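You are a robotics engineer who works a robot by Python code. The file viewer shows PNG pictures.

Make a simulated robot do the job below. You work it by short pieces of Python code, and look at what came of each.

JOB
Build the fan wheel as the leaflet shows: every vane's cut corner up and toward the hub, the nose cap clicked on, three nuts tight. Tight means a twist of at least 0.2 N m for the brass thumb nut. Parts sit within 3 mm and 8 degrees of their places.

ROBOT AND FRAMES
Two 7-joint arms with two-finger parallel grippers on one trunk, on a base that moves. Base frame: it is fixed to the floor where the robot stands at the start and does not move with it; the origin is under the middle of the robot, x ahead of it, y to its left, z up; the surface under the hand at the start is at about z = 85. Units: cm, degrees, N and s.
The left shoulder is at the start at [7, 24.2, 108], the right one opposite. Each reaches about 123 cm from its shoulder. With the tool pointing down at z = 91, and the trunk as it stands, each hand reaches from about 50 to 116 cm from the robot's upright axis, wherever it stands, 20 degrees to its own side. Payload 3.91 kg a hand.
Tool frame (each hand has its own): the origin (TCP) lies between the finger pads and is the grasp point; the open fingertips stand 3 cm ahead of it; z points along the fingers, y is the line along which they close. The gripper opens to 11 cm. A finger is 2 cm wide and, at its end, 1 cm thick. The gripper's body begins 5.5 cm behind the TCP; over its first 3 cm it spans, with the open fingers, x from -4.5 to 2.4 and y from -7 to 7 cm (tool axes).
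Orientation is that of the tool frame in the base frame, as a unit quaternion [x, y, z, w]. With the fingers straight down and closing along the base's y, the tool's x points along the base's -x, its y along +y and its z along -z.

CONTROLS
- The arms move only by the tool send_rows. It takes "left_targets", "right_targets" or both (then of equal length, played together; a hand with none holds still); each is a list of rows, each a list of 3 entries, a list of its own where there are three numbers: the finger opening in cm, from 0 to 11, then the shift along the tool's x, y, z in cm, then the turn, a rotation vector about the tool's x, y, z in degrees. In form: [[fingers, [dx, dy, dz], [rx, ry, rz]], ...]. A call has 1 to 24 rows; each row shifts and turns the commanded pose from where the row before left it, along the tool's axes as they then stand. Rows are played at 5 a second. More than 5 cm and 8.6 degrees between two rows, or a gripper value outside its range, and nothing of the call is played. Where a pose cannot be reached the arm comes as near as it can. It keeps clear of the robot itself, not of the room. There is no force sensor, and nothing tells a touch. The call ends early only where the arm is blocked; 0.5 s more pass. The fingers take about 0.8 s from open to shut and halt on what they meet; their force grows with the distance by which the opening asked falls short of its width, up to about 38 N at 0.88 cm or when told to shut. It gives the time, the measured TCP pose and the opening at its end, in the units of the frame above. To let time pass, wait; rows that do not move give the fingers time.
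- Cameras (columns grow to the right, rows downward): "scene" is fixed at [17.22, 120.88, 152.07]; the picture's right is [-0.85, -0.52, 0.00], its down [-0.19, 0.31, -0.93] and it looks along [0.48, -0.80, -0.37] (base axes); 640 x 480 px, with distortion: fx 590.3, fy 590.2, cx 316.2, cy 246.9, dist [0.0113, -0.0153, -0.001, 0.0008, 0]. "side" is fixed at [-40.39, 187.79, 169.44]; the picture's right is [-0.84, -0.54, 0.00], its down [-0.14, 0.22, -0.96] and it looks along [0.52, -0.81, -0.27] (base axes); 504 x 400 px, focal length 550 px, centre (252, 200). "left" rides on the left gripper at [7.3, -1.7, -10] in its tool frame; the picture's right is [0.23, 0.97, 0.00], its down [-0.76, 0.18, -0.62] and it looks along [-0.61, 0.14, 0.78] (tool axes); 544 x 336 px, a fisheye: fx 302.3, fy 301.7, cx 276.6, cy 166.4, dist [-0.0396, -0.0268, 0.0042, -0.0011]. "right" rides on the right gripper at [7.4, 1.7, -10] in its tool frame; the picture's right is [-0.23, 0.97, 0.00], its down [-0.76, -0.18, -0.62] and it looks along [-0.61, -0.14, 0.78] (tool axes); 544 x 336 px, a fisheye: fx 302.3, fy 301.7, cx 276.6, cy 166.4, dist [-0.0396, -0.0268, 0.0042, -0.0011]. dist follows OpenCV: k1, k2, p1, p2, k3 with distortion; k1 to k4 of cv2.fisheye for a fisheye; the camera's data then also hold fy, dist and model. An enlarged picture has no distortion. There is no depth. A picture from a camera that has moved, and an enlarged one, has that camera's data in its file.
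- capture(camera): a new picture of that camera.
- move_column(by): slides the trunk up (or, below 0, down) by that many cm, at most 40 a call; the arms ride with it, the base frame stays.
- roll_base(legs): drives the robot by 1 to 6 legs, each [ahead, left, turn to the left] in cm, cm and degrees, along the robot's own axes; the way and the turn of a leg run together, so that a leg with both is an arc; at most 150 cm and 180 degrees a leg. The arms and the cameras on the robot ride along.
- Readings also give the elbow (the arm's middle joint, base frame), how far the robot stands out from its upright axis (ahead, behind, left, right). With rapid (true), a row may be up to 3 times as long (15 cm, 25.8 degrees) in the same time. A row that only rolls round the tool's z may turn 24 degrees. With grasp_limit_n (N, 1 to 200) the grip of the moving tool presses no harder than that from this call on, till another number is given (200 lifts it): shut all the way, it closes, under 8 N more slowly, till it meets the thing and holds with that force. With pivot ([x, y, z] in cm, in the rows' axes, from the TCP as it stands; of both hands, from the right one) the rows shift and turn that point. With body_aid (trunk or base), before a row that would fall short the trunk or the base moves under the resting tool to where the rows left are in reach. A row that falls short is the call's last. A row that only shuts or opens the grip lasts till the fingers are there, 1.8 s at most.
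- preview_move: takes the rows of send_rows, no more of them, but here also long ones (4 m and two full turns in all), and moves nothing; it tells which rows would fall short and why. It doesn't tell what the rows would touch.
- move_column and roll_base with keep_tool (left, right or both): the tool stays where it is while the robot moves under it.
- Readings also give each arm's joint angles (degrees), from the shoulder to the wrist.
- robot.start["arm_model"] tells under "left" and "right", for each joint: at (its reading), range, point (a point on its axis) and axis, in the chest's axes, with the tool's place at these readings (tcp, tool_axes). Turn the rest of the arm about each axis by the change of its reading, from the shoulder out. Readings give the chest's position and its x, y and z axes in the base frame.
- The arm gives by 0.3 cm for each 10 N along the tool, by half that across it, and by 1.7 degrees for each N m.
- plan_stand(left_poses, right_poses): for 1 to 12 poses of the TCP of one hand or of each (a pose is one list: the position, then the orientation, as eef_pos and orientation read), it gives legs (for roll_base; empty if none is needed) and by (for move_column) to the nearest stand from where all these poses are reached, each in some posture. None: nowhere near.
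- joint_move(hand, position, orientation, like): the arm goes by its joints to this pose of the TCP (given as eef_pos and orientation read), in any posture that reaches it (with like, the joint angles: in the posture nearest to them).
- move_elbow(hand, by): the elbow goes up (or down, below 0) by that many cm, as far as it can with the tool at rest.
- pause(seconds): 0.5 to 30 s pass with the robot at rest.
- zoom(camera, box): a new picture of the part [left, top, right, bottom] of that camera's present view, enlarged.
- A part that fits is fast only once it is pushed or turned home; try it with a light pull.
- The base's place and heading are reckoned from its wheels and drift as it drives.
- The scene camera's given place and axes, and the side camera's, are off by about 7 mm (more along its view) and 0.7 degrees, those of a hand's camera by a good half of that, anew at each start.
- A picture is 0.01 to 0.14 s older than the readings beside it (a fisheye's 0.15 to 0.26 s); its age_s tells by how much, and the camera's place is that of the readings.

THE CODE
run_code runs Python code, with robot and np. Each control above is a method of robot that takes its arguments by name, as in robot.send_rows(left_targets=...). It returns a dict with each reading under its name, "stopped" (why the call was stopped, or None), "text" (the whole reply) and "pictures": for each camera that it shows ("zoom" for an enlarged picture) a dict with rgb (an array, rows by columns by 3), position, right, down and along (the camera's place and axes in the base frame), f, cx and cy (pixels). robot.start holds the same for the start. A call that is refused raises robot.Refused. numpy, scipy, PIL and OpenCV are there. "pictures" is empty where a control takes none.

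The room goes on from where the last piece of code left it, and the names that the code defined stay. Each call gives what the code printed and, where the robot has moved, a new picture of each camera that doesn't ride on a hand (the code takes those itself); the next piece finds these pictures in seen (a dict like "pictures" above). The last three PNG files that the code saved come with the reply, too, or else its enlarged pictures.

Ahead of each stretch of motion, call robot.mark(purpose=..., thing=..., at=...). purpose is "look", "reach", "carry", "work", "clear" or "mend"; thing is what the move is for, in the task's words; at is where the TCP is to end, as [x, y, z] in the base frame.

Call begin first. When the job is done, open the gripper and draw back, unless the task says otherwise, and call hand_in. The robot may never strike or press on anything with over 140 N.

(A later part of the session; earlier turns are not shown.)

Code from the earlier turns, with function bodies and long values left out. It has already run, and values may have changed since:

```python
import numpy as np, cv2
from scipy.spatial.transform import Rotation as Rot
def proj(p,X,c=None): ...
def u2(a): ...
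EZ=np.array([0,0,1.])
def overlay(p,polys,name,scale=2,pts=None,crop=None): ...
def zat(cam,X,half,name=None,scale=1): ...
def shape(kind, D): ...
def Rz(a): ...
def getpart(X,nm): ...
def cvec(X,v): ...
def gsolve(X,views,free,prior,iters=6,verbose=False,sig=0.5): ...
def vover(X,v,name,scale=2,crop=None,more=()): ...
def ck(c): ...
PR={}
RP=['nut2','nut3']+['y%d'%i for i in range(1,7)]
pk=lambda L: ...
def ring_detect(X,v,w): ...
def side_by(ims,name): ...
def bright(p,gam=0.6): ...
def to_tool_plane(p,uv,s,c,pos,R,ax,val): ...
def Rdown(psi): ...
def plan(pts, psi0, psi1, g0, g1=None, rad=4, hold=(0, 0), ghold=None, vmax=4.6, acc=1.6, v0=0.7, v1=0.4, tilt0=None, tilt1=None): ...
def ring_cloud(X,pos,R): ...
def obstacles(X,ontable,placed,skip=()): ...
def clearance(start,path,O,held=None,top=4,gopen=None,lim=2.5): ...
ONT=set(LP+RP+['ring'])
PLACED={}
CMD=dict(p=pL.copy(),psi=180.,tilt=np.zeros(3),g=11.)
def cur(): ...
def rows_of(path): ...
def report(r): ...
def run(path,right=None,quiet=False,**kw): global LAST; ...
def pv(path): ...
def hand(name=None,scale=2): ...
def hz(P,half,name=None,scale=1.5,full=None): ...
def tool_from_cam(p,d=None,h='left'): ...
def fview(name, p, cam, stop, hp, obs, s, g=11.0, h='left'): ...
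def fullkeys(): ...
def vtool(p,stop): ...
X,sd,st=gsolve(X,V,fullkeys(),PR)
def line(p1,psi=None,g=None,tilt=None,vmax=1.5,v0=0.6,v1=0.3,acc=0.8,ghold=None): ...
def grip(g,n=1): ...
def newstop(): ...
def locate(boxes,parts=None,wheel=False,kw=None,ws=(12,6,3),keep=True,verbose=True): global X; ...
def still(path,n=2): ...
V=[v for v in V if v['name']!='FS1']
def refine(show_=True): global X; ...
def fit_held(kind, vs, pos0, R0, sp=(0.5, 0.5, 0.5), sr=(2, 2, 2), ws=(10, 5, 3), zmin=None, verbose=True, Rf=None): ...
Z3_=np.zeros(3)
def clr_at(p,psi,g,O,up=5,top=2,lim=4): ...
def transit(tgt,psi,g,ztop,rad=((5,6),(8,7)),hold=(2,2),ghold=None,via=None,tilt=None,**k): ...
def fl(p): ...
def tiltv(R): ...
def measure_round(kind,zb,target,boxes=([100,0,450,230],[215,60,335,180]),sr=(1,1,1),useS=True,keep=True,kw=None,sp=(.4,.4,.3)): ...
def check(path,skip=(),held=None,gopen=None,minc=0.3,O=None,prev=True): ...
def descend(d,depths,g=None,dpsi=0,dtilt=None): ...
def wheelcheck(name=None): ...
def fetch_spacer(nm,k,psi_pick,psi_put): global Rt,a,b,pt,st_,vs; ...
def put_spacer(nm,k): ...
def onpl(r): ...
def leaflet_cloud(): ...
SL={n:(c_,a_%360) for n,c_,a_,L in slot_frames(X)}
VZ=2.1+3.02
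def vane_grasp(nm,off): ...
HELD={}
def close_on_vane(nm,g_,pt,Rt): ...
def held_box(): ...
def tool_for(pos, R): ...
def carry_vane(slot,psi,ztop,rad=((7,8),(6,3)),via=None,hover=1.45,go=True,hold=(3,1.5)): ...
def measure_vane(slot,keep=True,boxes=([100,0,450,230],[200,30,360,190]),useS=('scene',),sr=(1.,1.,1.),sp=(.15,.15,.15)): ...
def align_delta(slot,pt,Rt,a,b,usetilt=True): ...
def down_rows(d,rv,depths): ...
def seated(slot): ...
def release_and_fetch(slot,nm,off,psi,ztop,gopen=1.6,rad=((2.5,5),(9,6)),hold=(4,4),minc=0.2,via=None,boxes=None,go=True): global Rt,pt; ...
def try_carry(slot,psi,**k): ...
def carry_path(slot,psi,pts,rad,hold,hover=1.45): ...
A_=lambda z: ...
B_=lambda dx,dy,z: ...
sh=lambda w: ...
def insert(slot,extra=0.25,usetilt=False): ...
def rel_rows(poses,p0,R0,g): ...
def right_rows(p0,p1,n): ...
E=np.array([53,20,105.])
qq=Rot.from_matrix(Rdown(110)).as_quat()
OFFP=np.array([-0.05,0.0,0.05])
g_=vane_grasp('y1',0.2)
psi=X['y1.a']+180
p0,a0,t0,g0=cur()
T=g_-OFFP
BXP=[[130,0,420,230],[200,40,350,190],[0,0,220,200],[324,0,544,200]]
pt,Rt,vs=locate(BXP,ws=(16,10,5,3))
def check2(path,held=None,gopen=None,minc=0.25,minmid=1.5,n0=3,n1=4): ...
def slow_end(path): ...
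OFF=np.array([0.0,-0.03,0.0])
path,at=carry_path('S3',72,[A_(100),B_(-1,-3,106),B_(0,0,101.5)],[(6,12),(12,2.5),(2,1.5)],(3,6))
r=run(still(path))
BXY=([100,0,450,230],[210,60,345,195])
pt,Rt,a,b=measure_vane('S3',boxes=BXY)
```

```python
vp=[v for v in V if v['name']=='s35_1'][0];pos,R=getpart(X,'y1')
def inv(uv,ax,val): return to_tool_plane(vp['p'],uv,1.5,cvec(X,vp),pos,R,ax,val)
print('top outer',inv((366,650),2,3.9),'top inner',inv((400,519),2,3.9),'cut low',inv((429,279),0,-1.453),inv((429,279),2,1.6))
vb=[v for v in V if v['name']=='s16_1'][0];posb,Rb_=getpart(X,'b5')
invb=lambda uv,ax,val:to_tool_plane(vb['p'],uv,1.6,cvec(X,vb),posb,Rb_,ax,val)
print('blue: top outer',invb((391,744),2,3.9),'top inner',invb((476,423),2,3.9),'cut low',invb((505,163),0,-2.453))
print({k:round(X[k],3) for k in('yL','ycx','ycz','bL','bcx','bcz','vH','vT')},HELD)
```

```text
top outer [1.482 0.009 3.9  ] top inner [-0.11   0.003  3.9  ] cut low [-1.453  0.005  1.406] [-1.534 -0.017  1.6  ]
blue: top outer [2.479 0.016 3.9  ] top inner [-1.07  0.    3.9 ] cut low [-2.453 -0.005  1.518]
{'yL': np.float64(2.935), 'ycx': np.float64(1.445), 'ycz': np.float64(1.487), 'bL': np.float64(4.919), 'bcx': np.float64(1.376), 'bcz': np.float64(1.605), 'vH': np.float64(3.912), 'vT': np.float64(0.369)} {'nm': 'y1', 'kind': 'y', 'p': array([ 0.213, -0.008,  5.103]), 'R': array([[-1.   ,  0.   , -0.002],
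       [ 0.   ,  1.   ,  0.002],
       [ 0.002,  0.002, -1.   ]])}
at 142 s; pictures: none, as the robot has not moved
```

```python
X.update(yL=2.919,ycx=1.376,ycz=1.605)
for k in('yL','ycx','ycz'): PR[k]=(X[k],0.01)
Vy=[v for v in V if v['name'] in('Zc','Sc','Rc') or v['name'].startswith('s35')]
X,sd,st=gsolve(X,Vy,pk(RP)+ck('s35'),PR);print({k:v for k,v in st.items() if ':y1' in k})
p35,R35=vtool(vp['p'],'s35');print('y1 in tool at the grasp',R35.T@(getpart(X,'y1')[0]-p35))
HELD['p'][[0,2]]=(R35.T@(getpart(X,'y1')[0]-p35))[[0,2]]
YP=dict(sr=(.25,.25,.4),sp=(.08,.03,.03))
pt,Rt,a,b=measure_vane('S3',boxes=BXY,keep=False,useS=('scene','side'),**YP)
```

```text
{'Zc:y1': (24, 0.12), 'Sc:y1': (23, 0.42), 'Rc:y1': (6, 0.37), 's35_0:y1': (20, 0.15), 's35_1:y1': (19, 0.13), 's35_2:y1': (22, 0.3), 's35_3:y1': (22, 0.31)}
y1 in tool at the grasp [ 0.239 -0.058  5.07 ]
s37 tool [75.748 41.563 99.264] psi 72.34 tilt [-0.116  0.163] vis-cmd [-0.055  0.087 -0.04 ] sd [0.021 0.024 0.012 0.071 0.057 0.042]
   {'0:wheel': (133, 0.15), '1:wheel': (43, 0.29)}
y at [75.784 41.822 94.193] x [ 0.033 -0.026 -0.     0.22  -0.076  0.415] sd [0.013 0.005 0.029 0.124 0.248 0.233] [(51, 0.21)]
y at [75.76  41.744 94.169] x [-0.048 -0.025  0.024  0.396 -0.052  0.593] sd [0.011 0.005 0.03  0.143 0.244 0.25 ] [(48, 0.43), (12, 0.14), (7, 0.43)]
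hand vane in slot frame [-0.149 -0.133  1.443] rot [-0.426 -0.126 -0.218]
all  vane in slot frame [-0.068 -0.132  1.419] rot [-0.603 -0.102 -0.395]
at 142 s; pictures: o1.png
```

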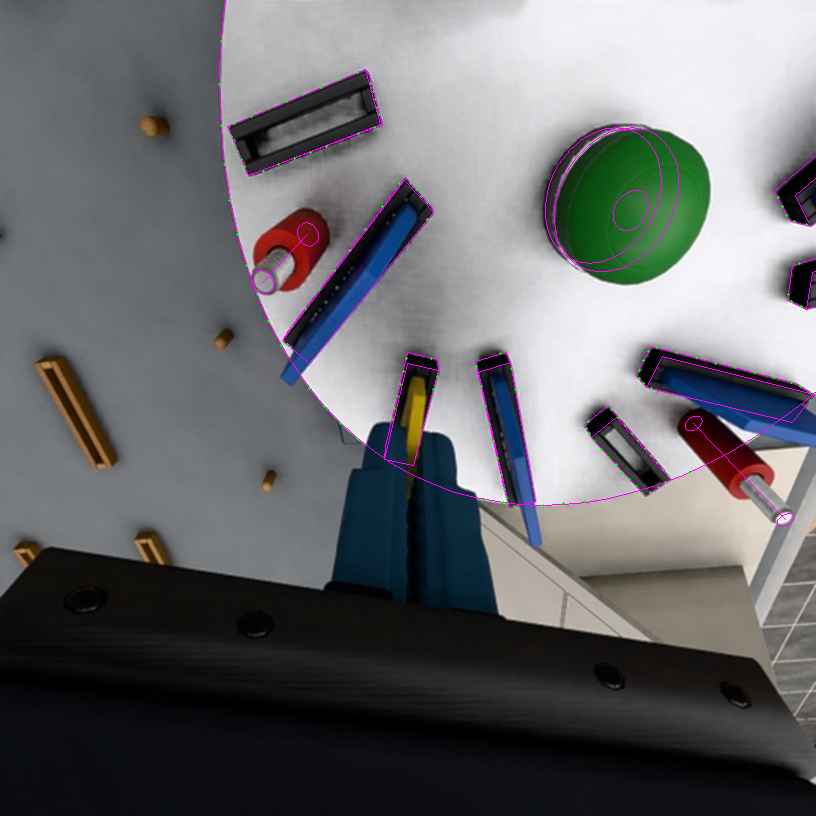

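```python
X['yL']=2.98;X['ycx']=1.40
c_,a_=SL['S3'];a=c_+Rz(a_)@np.array([-0.108,-0.133,1.43]);b=Rz(a_-0.3)
e=insert('S3')
```

```text
t 143.6 pos [75.86 41.31 98.13] psi 72.18 tilt [0.253 0.042] g 0.29 | meas-cmd [-0.038 -0.022  0.506] q [107.9, 62.0, -102.9, 102.4, 98.6, -91.1, -68.2] stopped None
s38 tool [75.865 41.397 98.094] psi 72.33 tilt [0.174 0.212] vis-cmd [-0.033  0.065  0.471] sd [0.023 0.023 0.016 0.074 0.064 0.048]
   {'0:wheel': (119, 0.13)}
vane by the hand, in slot frame [-0.009  0.017  0.262]
at 144 s; pictures: scene, side, w.png
```

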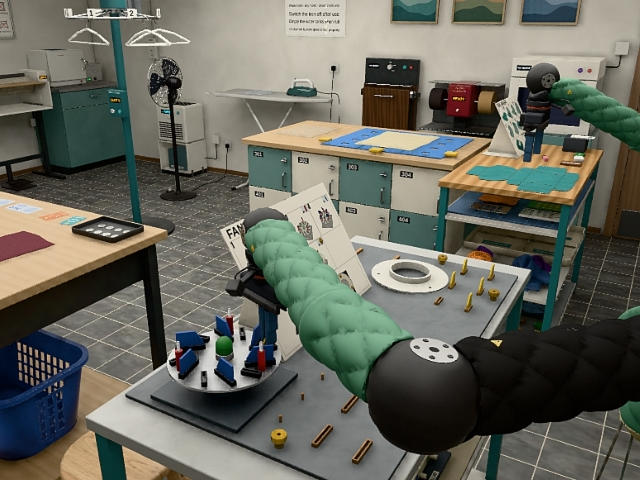

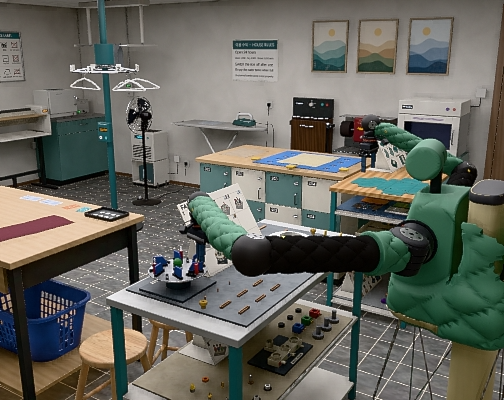

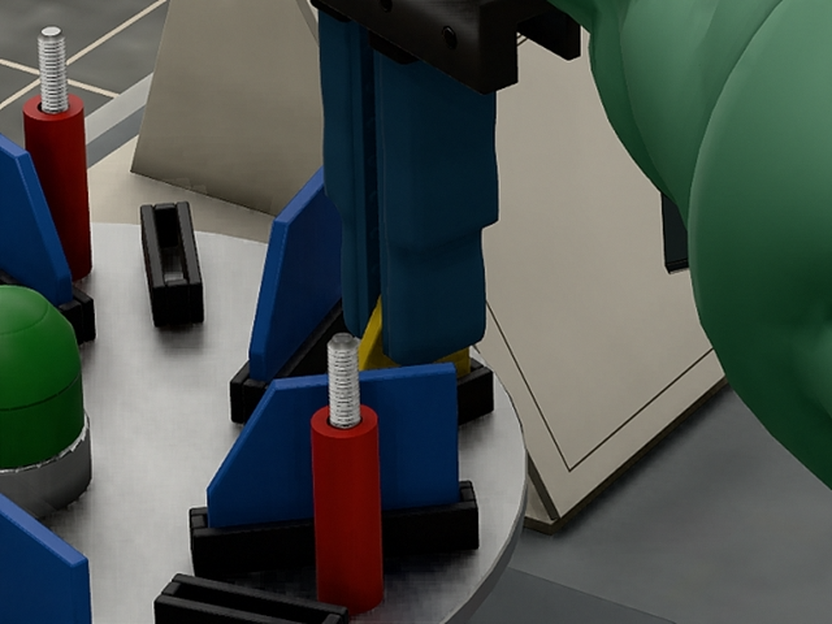

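```python
pt,Rt,vs=locate(BXY,parts=[],wheel=True,kw=dict(hub=False,usestud=()),keep=False)
Sz=zat('scene',c_+2*EZ,22);Sd=zat('side',c_+2*EZ,16)
def vane_poly(kind,pos,R):
    P=shape(kind,X)[0]@R.T+pos;return [P[[0,2,4,6,8,0]],P[[1,3,5,7,9,1]]]+[P[[i,i+1]] for i in(0,2,4,6,8)]
X['yL']=2.93;X['ycx']=1.376
for nm,dz in(('o1.png',0.03),('o2.png',0.26)):
    side_by([overlay(bright(v['p'],.8),[proj(v['p'],q,cvec(X,v)) for q in vane_poly('y',c_+dz*EZ+0.03*u2(a_),Rz(a_))],None,1.3) for v in(vs[1],dict(p=Sz,cam='scene'))],nm)
```

```text
s39 tool [75.858 41.397 98.08 ] psi 72.34 tilt [0.174 0.186] vis-cmd [-0.039  0.065  0.457] sd [0.02  0.022 0.01  0.07  0.058 0.042]
   {'0:wheel': (122, 0.12), '1:wheel': (40, 0.25)}
at 144 s; pictures: o1.png, o2.png
```

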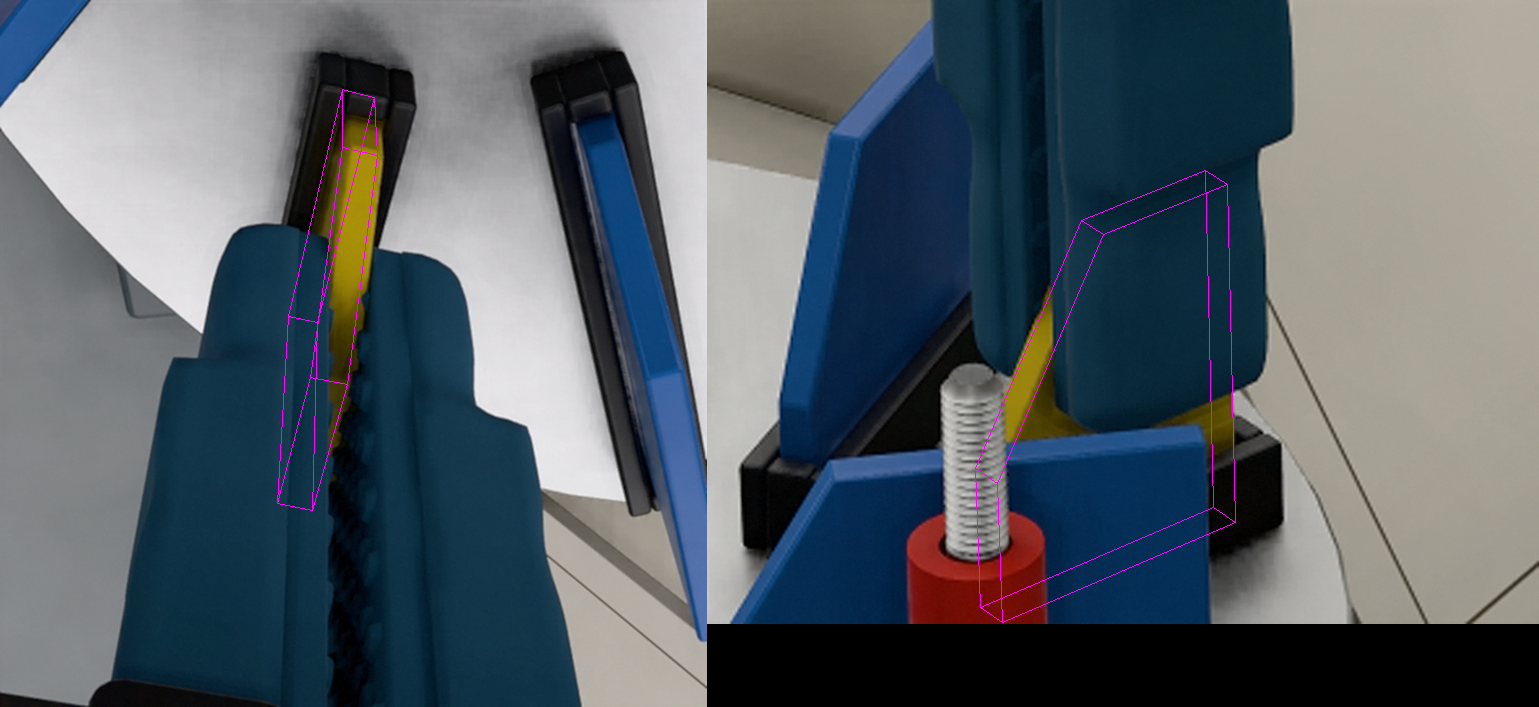

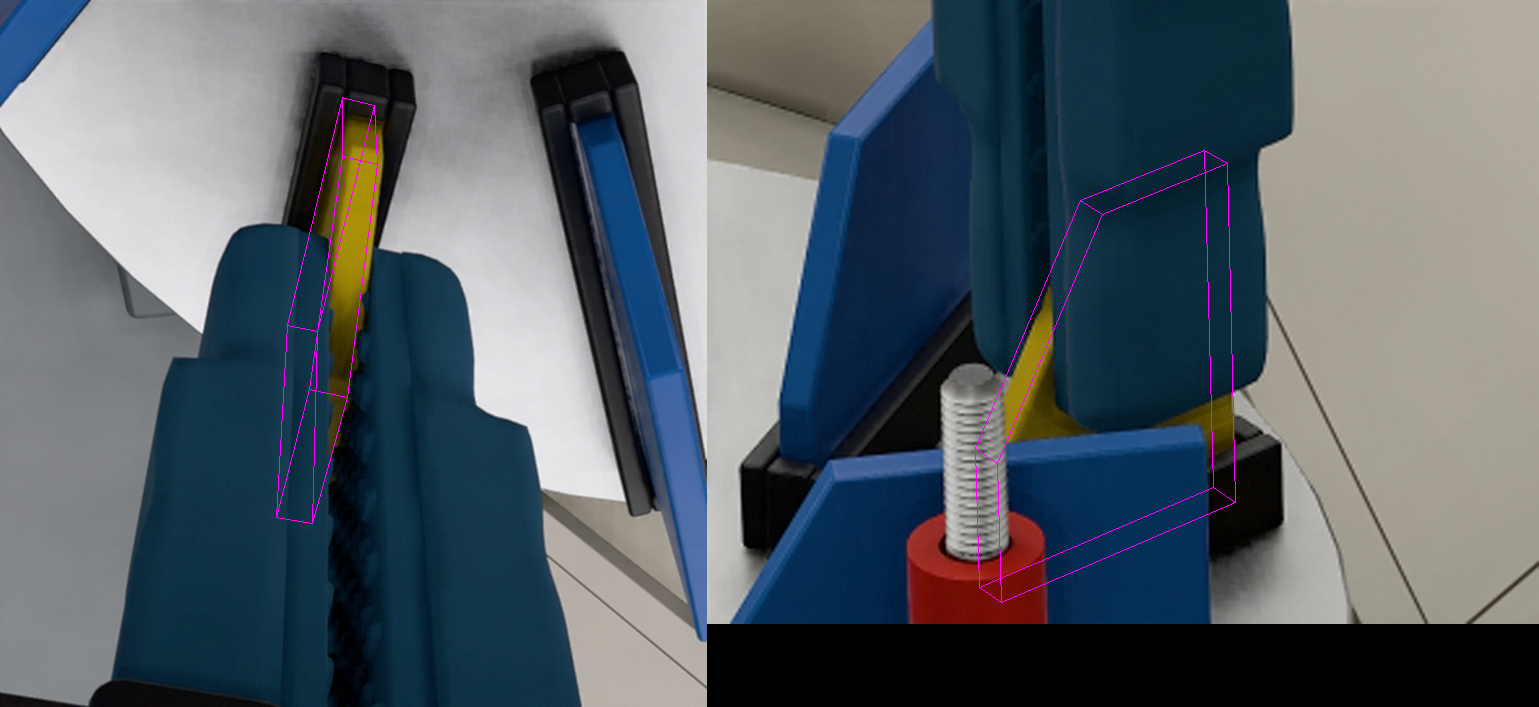

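```python
def pick_locate():
    global X
    pt,Rt,vs=locate(BXP,ws=(10,5,3),keep=False,verbose=False);s=vs[0]['stop']
    for w in(5,3):
        for v in vs[2:]+vs[:1]: ring_detect(X,v,w)
        X,sd,st=gsolve(X,vs,ck(s),PR)
    p2,R2=vtool(vs[0]['p'],s);print('vanes only',pt,'with ring',p2,'vis-cmd',p2-CMD['p'],{k.split('_')[1]:v for k,v in st.items()})
    return p2,R2,vs
def fetch_yellow(slot,nm,off,gopen,first,rad0=(2.3,6),hold0=5,minc=0.15):
    global pt,Rt
    robot.mark(purpose='clear',thing='yellow vane',at=fl(CMD['p']+[0,0,5]))
    p0,a0,t0,g0=cur();up=max(0,min(0.5,LASTZ-0.08))
    run([(p0+up*EZ,a0,t0,0.),(p0+up*EZ,a0,t0,gopen)],quiet=True);PLACED[HELD['nm']]=SL[slot]
    g_=vane_grasp(nm,off);psi=X[nm+'.a']+180;p0,a0,t0,g0=cur();T=g_-OFFP
    pts=[p0,np.array([p0[0],p0[1],104.])]+[np.array(f,float) for f in first]+[T+[0,0,10],T]
    path=plan(pts,a0,psi,g0,2.4,rad=[rad0]+[(8,12)]*len(first)+[(14,6.5)],hold=(hold0,4),ghold=(8,4),tilt0=t0,tilt1=Z3_)
    check2(path,minc=minc,n0=4,n1=3,minmid=1.2)
    robot.mark(purpose='reach',thing='yellow vane',at=fl(g_))
    r=run(still(path));print('elbow',r['left_elbow'])
    pt,Rt,vs=pick_locate()
    e=Rt.T@(g_-pt);print('grasp error in tool',e);vover(X,vs[1],'o0.png',1.2)
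    assert np.abs(e).max()<0.4
    close_on_vane(nm,g_,pt,Rt)
def carry_yellow(slot,psi,pts,rad,hold=(3,6),minc=0.2):
    path,at=carry_path(slot,psi,pts,rad,hold,hover=1.55);path=slow_end(path)
    check2(path,held=held_box(),gopen=0.4,minc=minc,n1=5,minmid=1.2)
    robot.mark(purpose='carry',thing='yellow vane',at=fl(at))
    r=run(still(path));print('elbow',r['left_elbow'])
YP=dict(sr=(.25,.25,.4),sp=(.1,.03,.15))
LASTZ=0.5;OFF=np.array([-0.04,0.065,0.0]);OFFP=np.array([-0.01,0,0.05])
fetch_yellow('S3','y2',-0.5,1.3,[])
OFF=np.array([-0.05,0.05,-0.03])
carry_yellow('S4',132,[A_(101),B_(-3,2,107),B_(0,0,101.8)],[(7,12),(12,2.5),(2,1.5)])
pt,Rt,a,b=measure_vane('S4',boxes=BXY,**YP)
```

```text
19 rows; clearance [('put_y1', (0.38, 'tip-', 0)), ('y2', (0.97, 'tip+', 17)), ('put_b5', (1.02, 'tip+', 0)), ('slotS3', (1.75, 'tip-', 0))]
   mid []
t 148.9 pos [52.27 -8.48 90.78] psi 90.97 tilt [-0.001  0.162] g 2.37 | meas-cmd [-0.145  0.11  -0.093] q [106.1, 21.1, -102.7, 124.6, 98.4, -75.9, 11.9] stopped None
elbow [56.87, 40.35, 121.83]
numpy/_core/fromnumeric.py:3860: RuntimeWarning: Mean of empty slice.
  return _methods._mean(a, axis=axis, dtype=dtype,
numpy/_core/_methods.py:144: RuntimeWarning: invalid value encountered in scalar divide
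  ret = ret.dtype.type(ret / rcount)
vanes only [52.273 -8.472 90.809] with ring [52.271 -8.462 90.818] vis-cmd [-0.143  0.128 -0.055] {'0:y2': (19, 0.19), '0:x0': (22, 0.13), '1:y2': (20, 0.17), '2:y2': (20, 0.3), '2:x0': (0, nan), '3:y2': (21, 0.3), '3:x0': (28, 0.17)}
grasp error in tool [-0.131  0.131 -0.105]
t 149.8 pos [52.53 -8.63 90.64] psi 91.13 tilt [-0.003  0.324] g 0.29 | meas-cmd [-0.016 -0.043 -0.232] q [106.9, 21.0, -103.2, 124.3, 99.1, -75.4, 11.4] stopped None
21 rows; clearance [('stud2', (0.55, 'fing+', 20)), ('slotS4', (0.64, 'held', 20)), ('put_sp3', (0.66, 'tip+', 19)), ('put_b6', (1.54, 'tip+', 20))]
   mid []
t 154.5 pos [83.35 39.72 99.32] psi 132.10 tilt [-0.058  0.151] g 0.29 | meas-cmd [-0.066 -0.046 -0.025] q [109.7, 54.3, -106.5, 91.6, 101.3, -89.0, -12.3] stopped None
elbow [39.93, 66.01, 118.76]
s41 tool [83.3   39.83  99.356] psi 132.16 tilt [-0.08   0.088] vis-cmd [-0.117  0.064  0.011] sd [0.02  0.022 0.011 0.065 0.056 0.039]
   {'0:wheel': (153, 0.15), '1:wheel': (42, 0.59)}
y at [83.738 39.326 94.38 ] x [-0.041 -0.009 -0.04  -0.005 -0.015  0.162] sd [0.048 0.013 0.11  0.169 0.249 0.36 ] [(31, 0.22)]
y at [83.743 39.329 94.38 ] x [-0.042 -0.003 -0.039 -0.005 -0.    -0.047] sd [0.012 0.005 0.023 0.157 0.248 0.24 ] [(31, 0.29), (26, 0.14)]
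hand vane in slot frame [-0.018 -0.054  1.63 ] rot [-0.043  0.021 -0.231]
all  vane in slot frame [-0.017 -0.048  1.63 ] rot [-0.044  0.037 -0.022]
at 155 s; pictures: scene, side, o0.png, o2.png, o1.png
```

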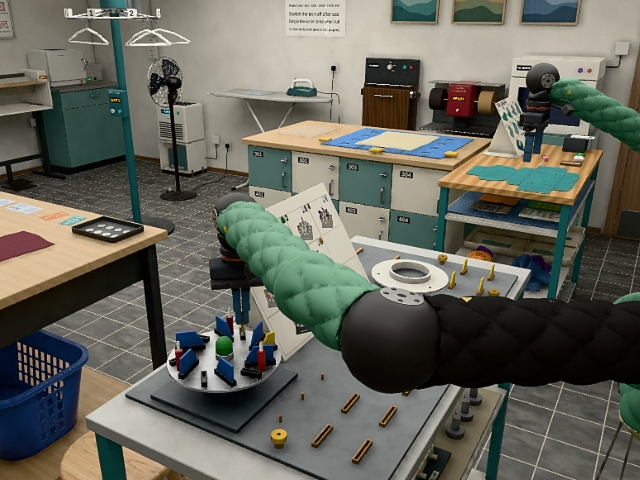

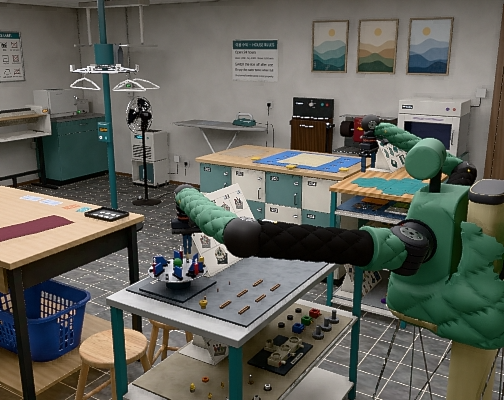

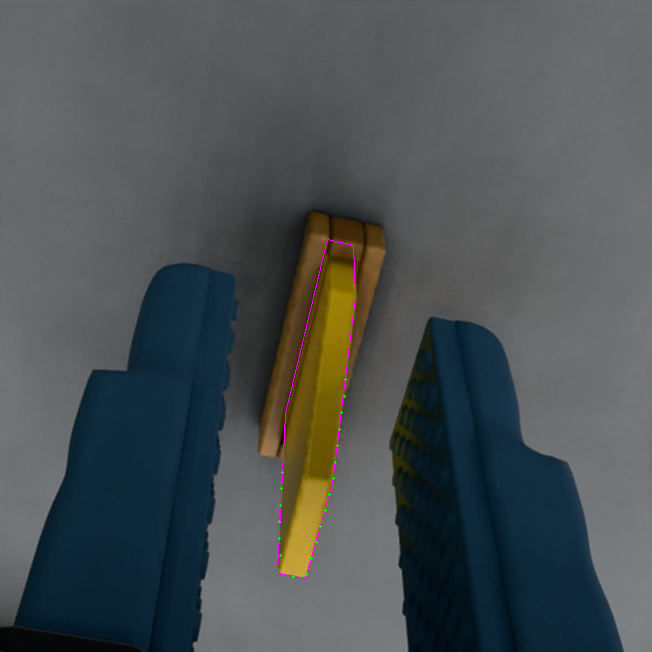

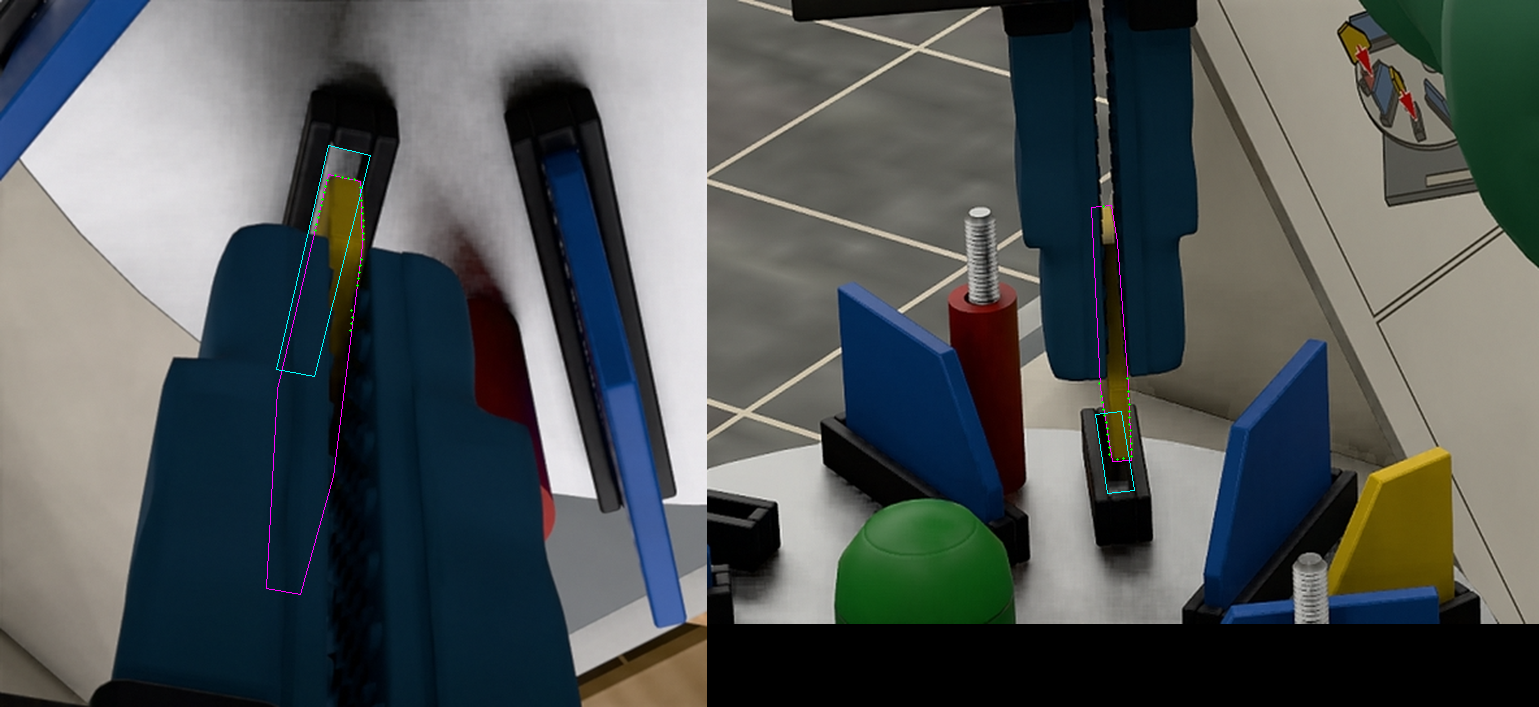

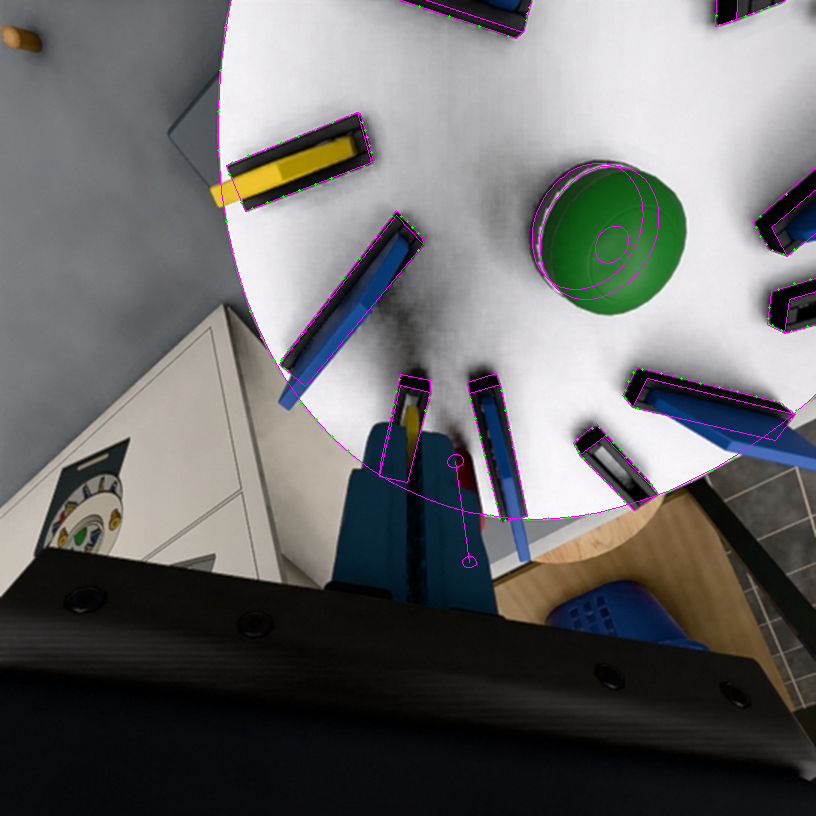

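```python
def insert(slot,extra=0.25,usetilt=False):
    global LASTZ
    z0=pt[2]-CMD['p'][2]
    d,rv,h=align_delta(slot,pt,Rt,a,b,usetilt)
    z=[0.05,0.22,0.48,0.8,1.15,h,h+extra]
    if np.linalg.norm(d)>0.2: z=[0.02]+z
    r=run(still(down_rows(d,rv,z)))
    p2,R2,vs=locate([[100,0,450,230]],parts=[],wheel=True,kw=dict(hub=False,usestud=()),keep=False)
    c_,a_=SL[slot];e=Rz(a_).T@(p2+R2@HELD['p']-c_);LASTZ=p2[2]-CMD['p'][2]-z0;print('vane by the hand, in slot frame',e,'arm gave',round(LASTZ,2))
    zat('scene',c_+2*EZ,45,'w.png',1.3)
    return e
e=insert('S4')
```

```text
t 156.4 pos [83.45 39.81 97.78] psi 131.99 tilt [-0.105  0.047] g 0.29 | meas-cmd [-0.013  0.024  0.314] q [108.4, 54.4, -106.4, 91.7, 100.6, -88.0, -12.3] stopped None
s42 tool [83.405 39.869 97.763] psi 132.11 tilt [-0.249  0.074] vis-cmd [-0.058  0.083  0.297] sd [0.022 0.022 0.014 0.072 0.064 0.046]
   {'0:wheel': (131, 0.15)}
vane by the hand, in slot frame [0.037 0.046 0.038] arm gave 0.29
at 156 s; pictures: scene, side, w.png
```

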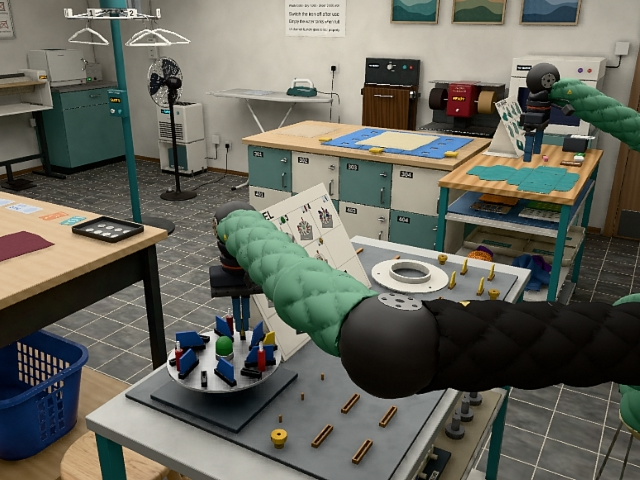

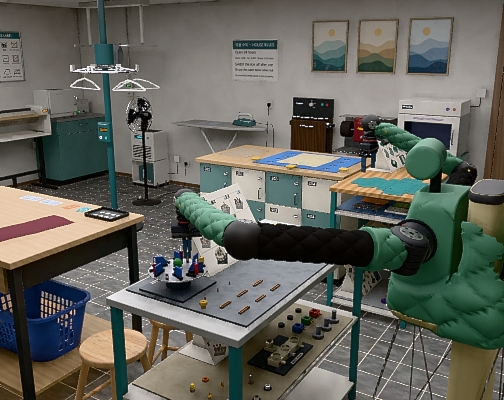

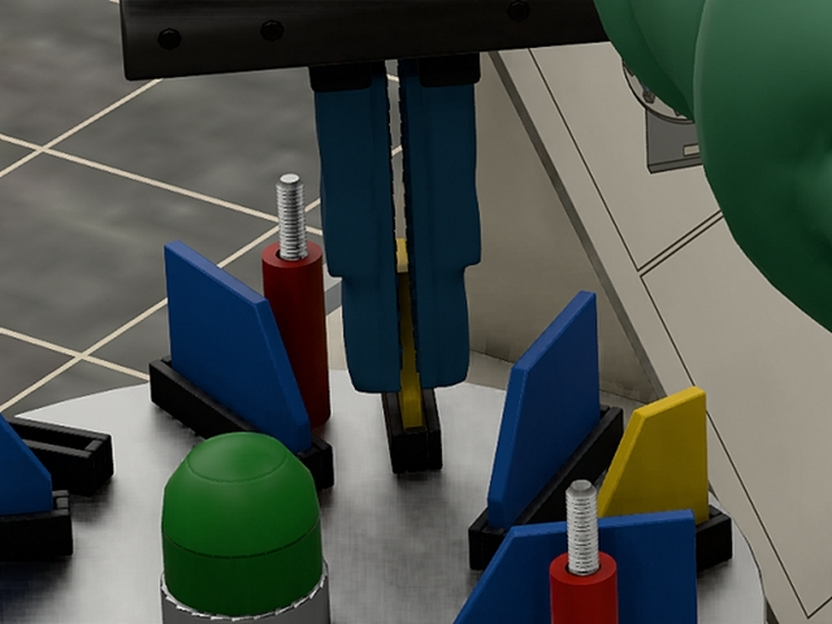

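```python
import warnings;warnings.simplefilter('ignore')
OFF=np.array([-0.06,0.08,0.0]);OFFP=np.array([-0.08,0.06,0.0])
fetch_yellow('S4','y3',-0.5,0.9,[])
OFF=np.array([-0.06,0.07,-0.02])
carry_yellow('S2',12,[A_(102),B_(-3,0,107.5),B_(0,0,102)],[(8,14),(14,2.5),(2,1.5)])
pt,Rt,a,b=measure_vane('S2',boxes=BXY,**YP)
```

```text
21 rows; clearance [('put_y2', (0.19, 'tip-', 0)), ('stud2', (0.4, 'fing+', 0)), ('put_sp3', (0.45, 'tip+', 0)), ('put_b6', (0.95, 'tip+', 0))]
   mid [('leaflet', (2.04, 'tip+', 0))]
t 162.6 pos [ 60.26 -18.97  90.93] psi 91.13 tilt [0.16  0.164] g 2.36 | meas-cmd [0.087 0.053 0.007] q [104.4, 10.5, -101.7, 107.3, 100.7, -77.3, 5.4] stopped None
elbow [59.4, 30.63, 120.77]
vanes only [ 60.08  -18.92   90.951] with ring [ 60.09  -18.942  90.917] vis-cmd [-0.083  0.08  -0.006] {'0:y3': (20, 0.3), '0:y4': (28, 0.85), '0:x0': (75, 0.17), '1:y3': (19, 0.39), '2:y3': (17, 0.27), '2:y4': (24, 0.19), '2:nut2': (61, 0.34), '2:x0': (6, 0.38), '3:y3': (18, 0.25), '3:x0': (138, 0.15)}
grasp error in tool [-0.02   0.002 -0.006]
t 164.0 pos [ 60.13 -19.04  91.02] psi 91.21 tilt [0.078 0.244] g 0.3 | meas-cmd [-0.045 -0.018  0.097] q [104.3, 10.5, -101.6, 107.3, 100.9, -77.4, 5.3] stopped None
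24 rows; clearance [('stud1', (0.5, 'fing+', 23)), ('put_sp2', (0.53, 'tip+', 23)), ('slotS2', (0.63, 'held', 23)), ('ring', (1.22, 'held', 0))]
   mid []
t 170.9 pos [74.45 49.62 99.31] psi 12.06 tilt [-0.114 -0.012] g 0.3 | meas-cmd [-0.006 -0.066 -0.125] q [104.1, 68.3, -96.0, 100.7, 96.2, -95.5, -135.5] stopped None
elbow [29.79, 73.03, 113.07]
s44 tool [74.391 49.858 99.373] psi 12.27 tilt [-0.065 -0.133] vis-cmd [-0.065  0.171 -0.062] sd [0.02  0.023 0.011 0.067 0.056 0.04 ]
   {'0:wheel': (148, 0.17), '1:wheel': (41, 0.32)}
y at [74.008 49.79  94.167] x [ 0.124 -0.041  0.09   0.129 -0.032  0.448] sd [0.046 0.013 0.112 0.138 0.248 0.309] [(40, 0.41)]
y at [73.908 49.729 94.109] x [ 0.013 -0.003  0.148 -0.321  0.214  0.474] sd [0.007 0.009 0.008 0.142 0.209 0.29 ] [(29, 0.48), (41, 0.16)]
hand vane in slot frame [-0.148 -0.115  1.417] rot [ 0.165  0.049 -0.357]
all  vane in slot frame [-0.037 -0.076  1.359] rot [ 0.615  0.295 -0.384]
at 171 s; pictures: scene, side, o0.png, o2.png, o1.png
```

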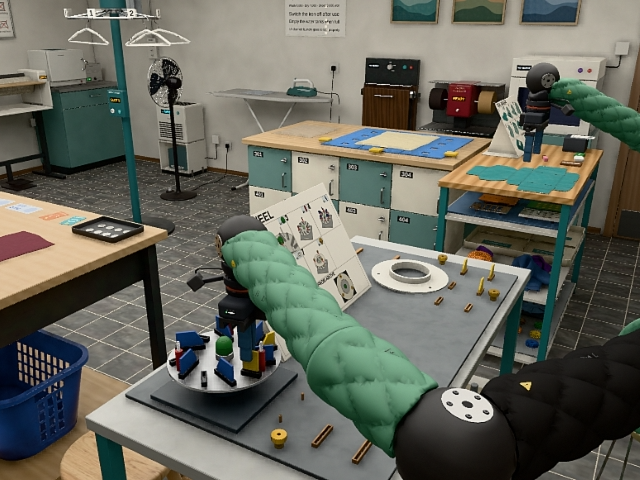

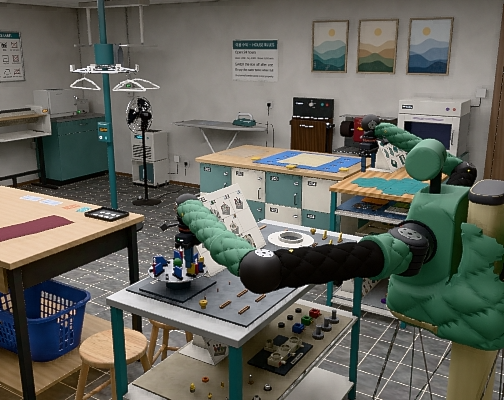

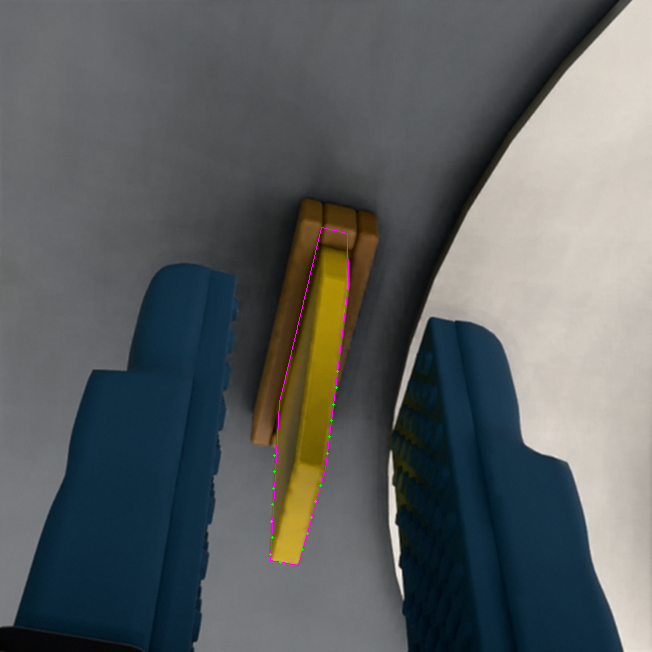

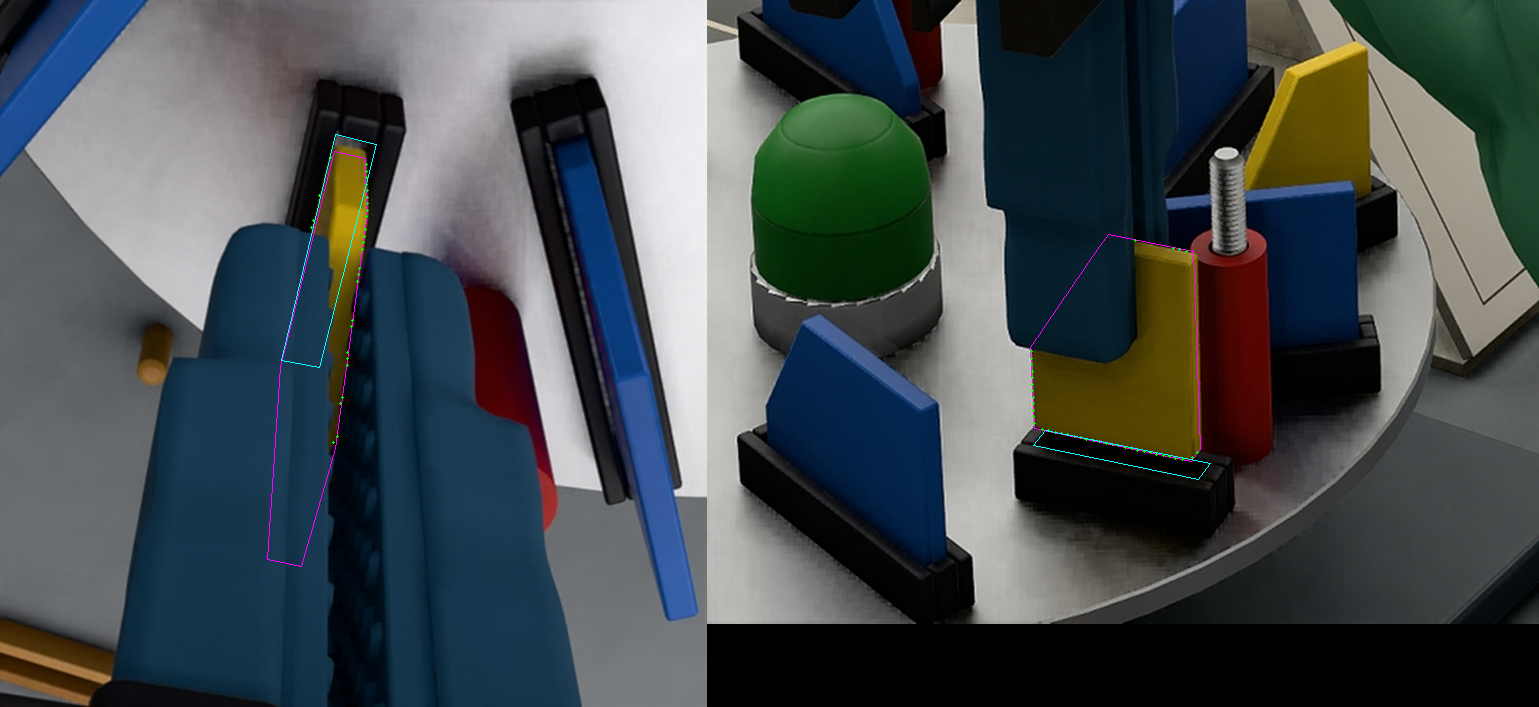

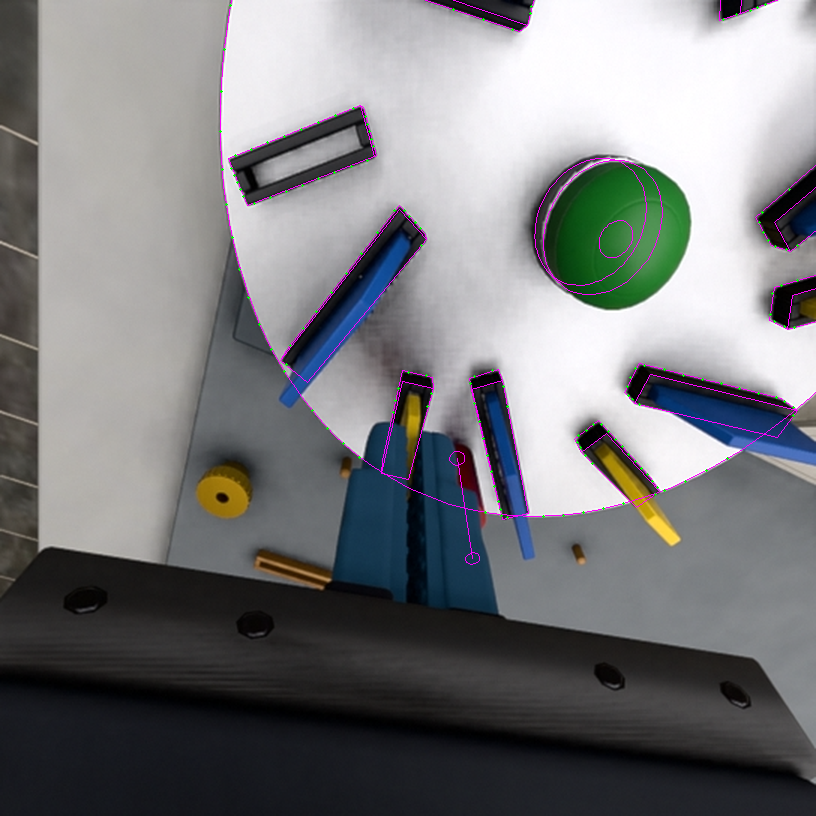

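```python
c_,a_=SL['S2'];a=c_+Rz(a_)@np.array([-0.075,-0.10,1.38]);b=Rz(a_-0.35)
e=insert('S2')
```

```text
t 172.8 pos [74.45 49.36 99.16] psi 12.63 tilt [0.101 0.126] g 0.3 | meas-cmd [ 0.047 -0.216  1.355] q [103.5, 68.1, -95.8, 100.3, 96.1, -95.6, -135.1] stopped None
s45 tool [74.471 49.538 99.168] psi 12.69 tilt [0.197 0.203] vis-cmd [ 0.068 -0.038  1.363] sd [0.023 0.023 0.015 0.071 0.062 0.046]
   {'0:wheel': (143, 0.15)}
vane by the hand, in slot frame [-0.061  0.203  1.178] arm gave 1.43
at 173 s; pictures: scene, side, w.png
```

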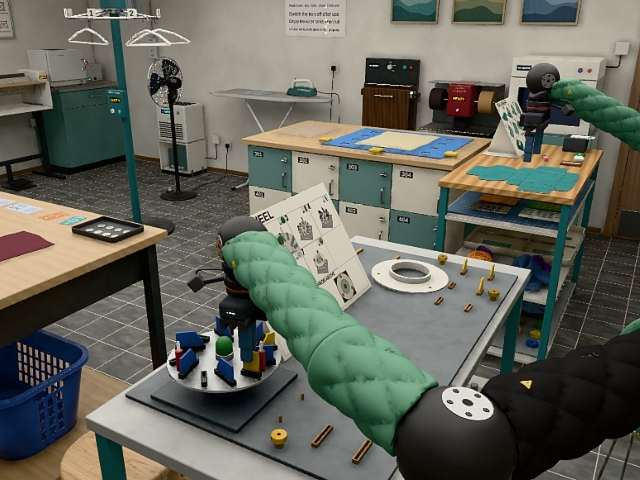

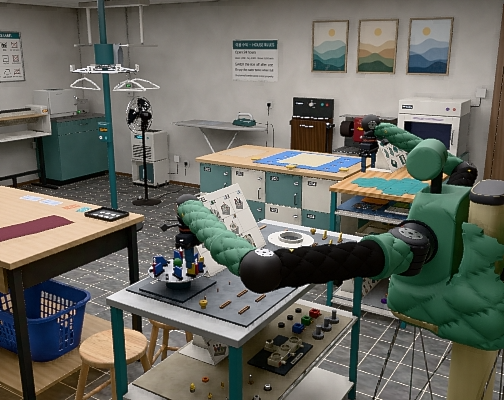

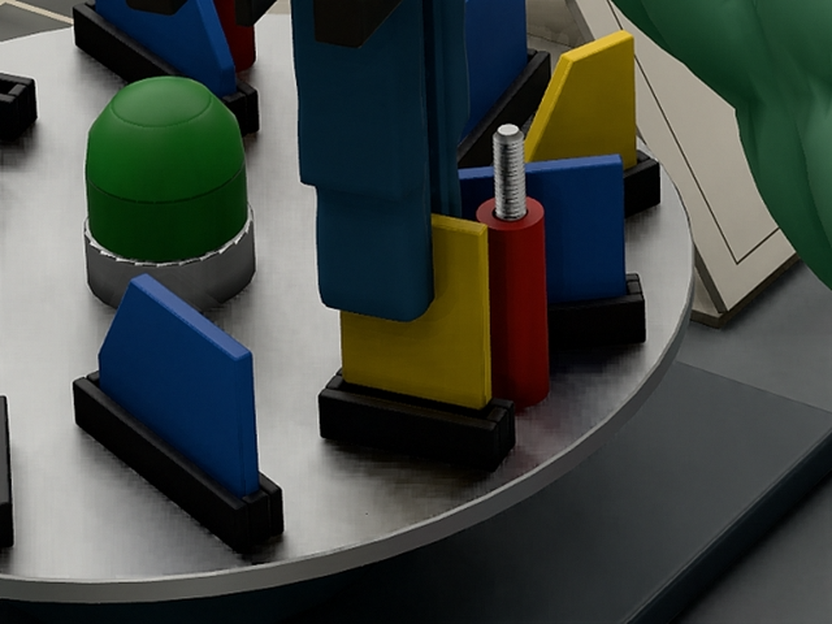

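```python
robot.mark(purpose='mend',thing='yellow vane',at=fl(c_+VZ*EZ))
p0,a0,t0,g0=cur();dl=-0.1*u2(a_+90)
r=run(still([(p0+z*EZ+f*dl,a0,t0,g0) for z,f in((0.6,0),(1.2,0),(1.6,0.3),(1.75,1))],3))
pt,Rt,a,b=measure_vane('S2',boxes=BXY,sr=(.5,1,.5),sp=(.1,.03,.15))
```

```text
t 174.3 pos [74.36 49.58 99.55] psi 12.63 tilt [ 0.013 -0.114] g 0.3 | meas-cmd [-0.022 -0.093 -0.005] q [103.7, 68.4, -95.2, 100.6, 96.2, -96.0, -135.0] stopped None
s46 tool [74.451 49.723 99.602] psi 12.74 tilt [-0.057 -0.043] vis-cmd [0.069 0.049 0.047] sd [0.02  0.023 0.012 0.067 0.056 0.039]
   {'0:wheel': (145, 0.15), '1:wheel': (41, 0.52)}
y at [74.016 49.64  94.302] x [ 0.027 -0.012  0.058 -0.148 -0.501  0.277] sd [0.047 0.011 0.115 0.153 0.9   0.294] [(45, 0.22)]
y at [74.004 49.633 94.241] x [ 0.014 -0.008  0.119 -0.051  0.454  0.35 ] sd [0.006 0.006 0.006 0.114 0.338 0.279] [(42, 0.24), (40, 0.11)]
hand vane in slot frame [-0.124  0.034  1.552] rot [ 0.127 -0.587 -0.163]
all  vane in slot frame [-0.112  0.038  1.49 ] rot [ 0.021  0.367 -0.235]
at 174 s; pictures: scene, side, o2.png, o1.png
```

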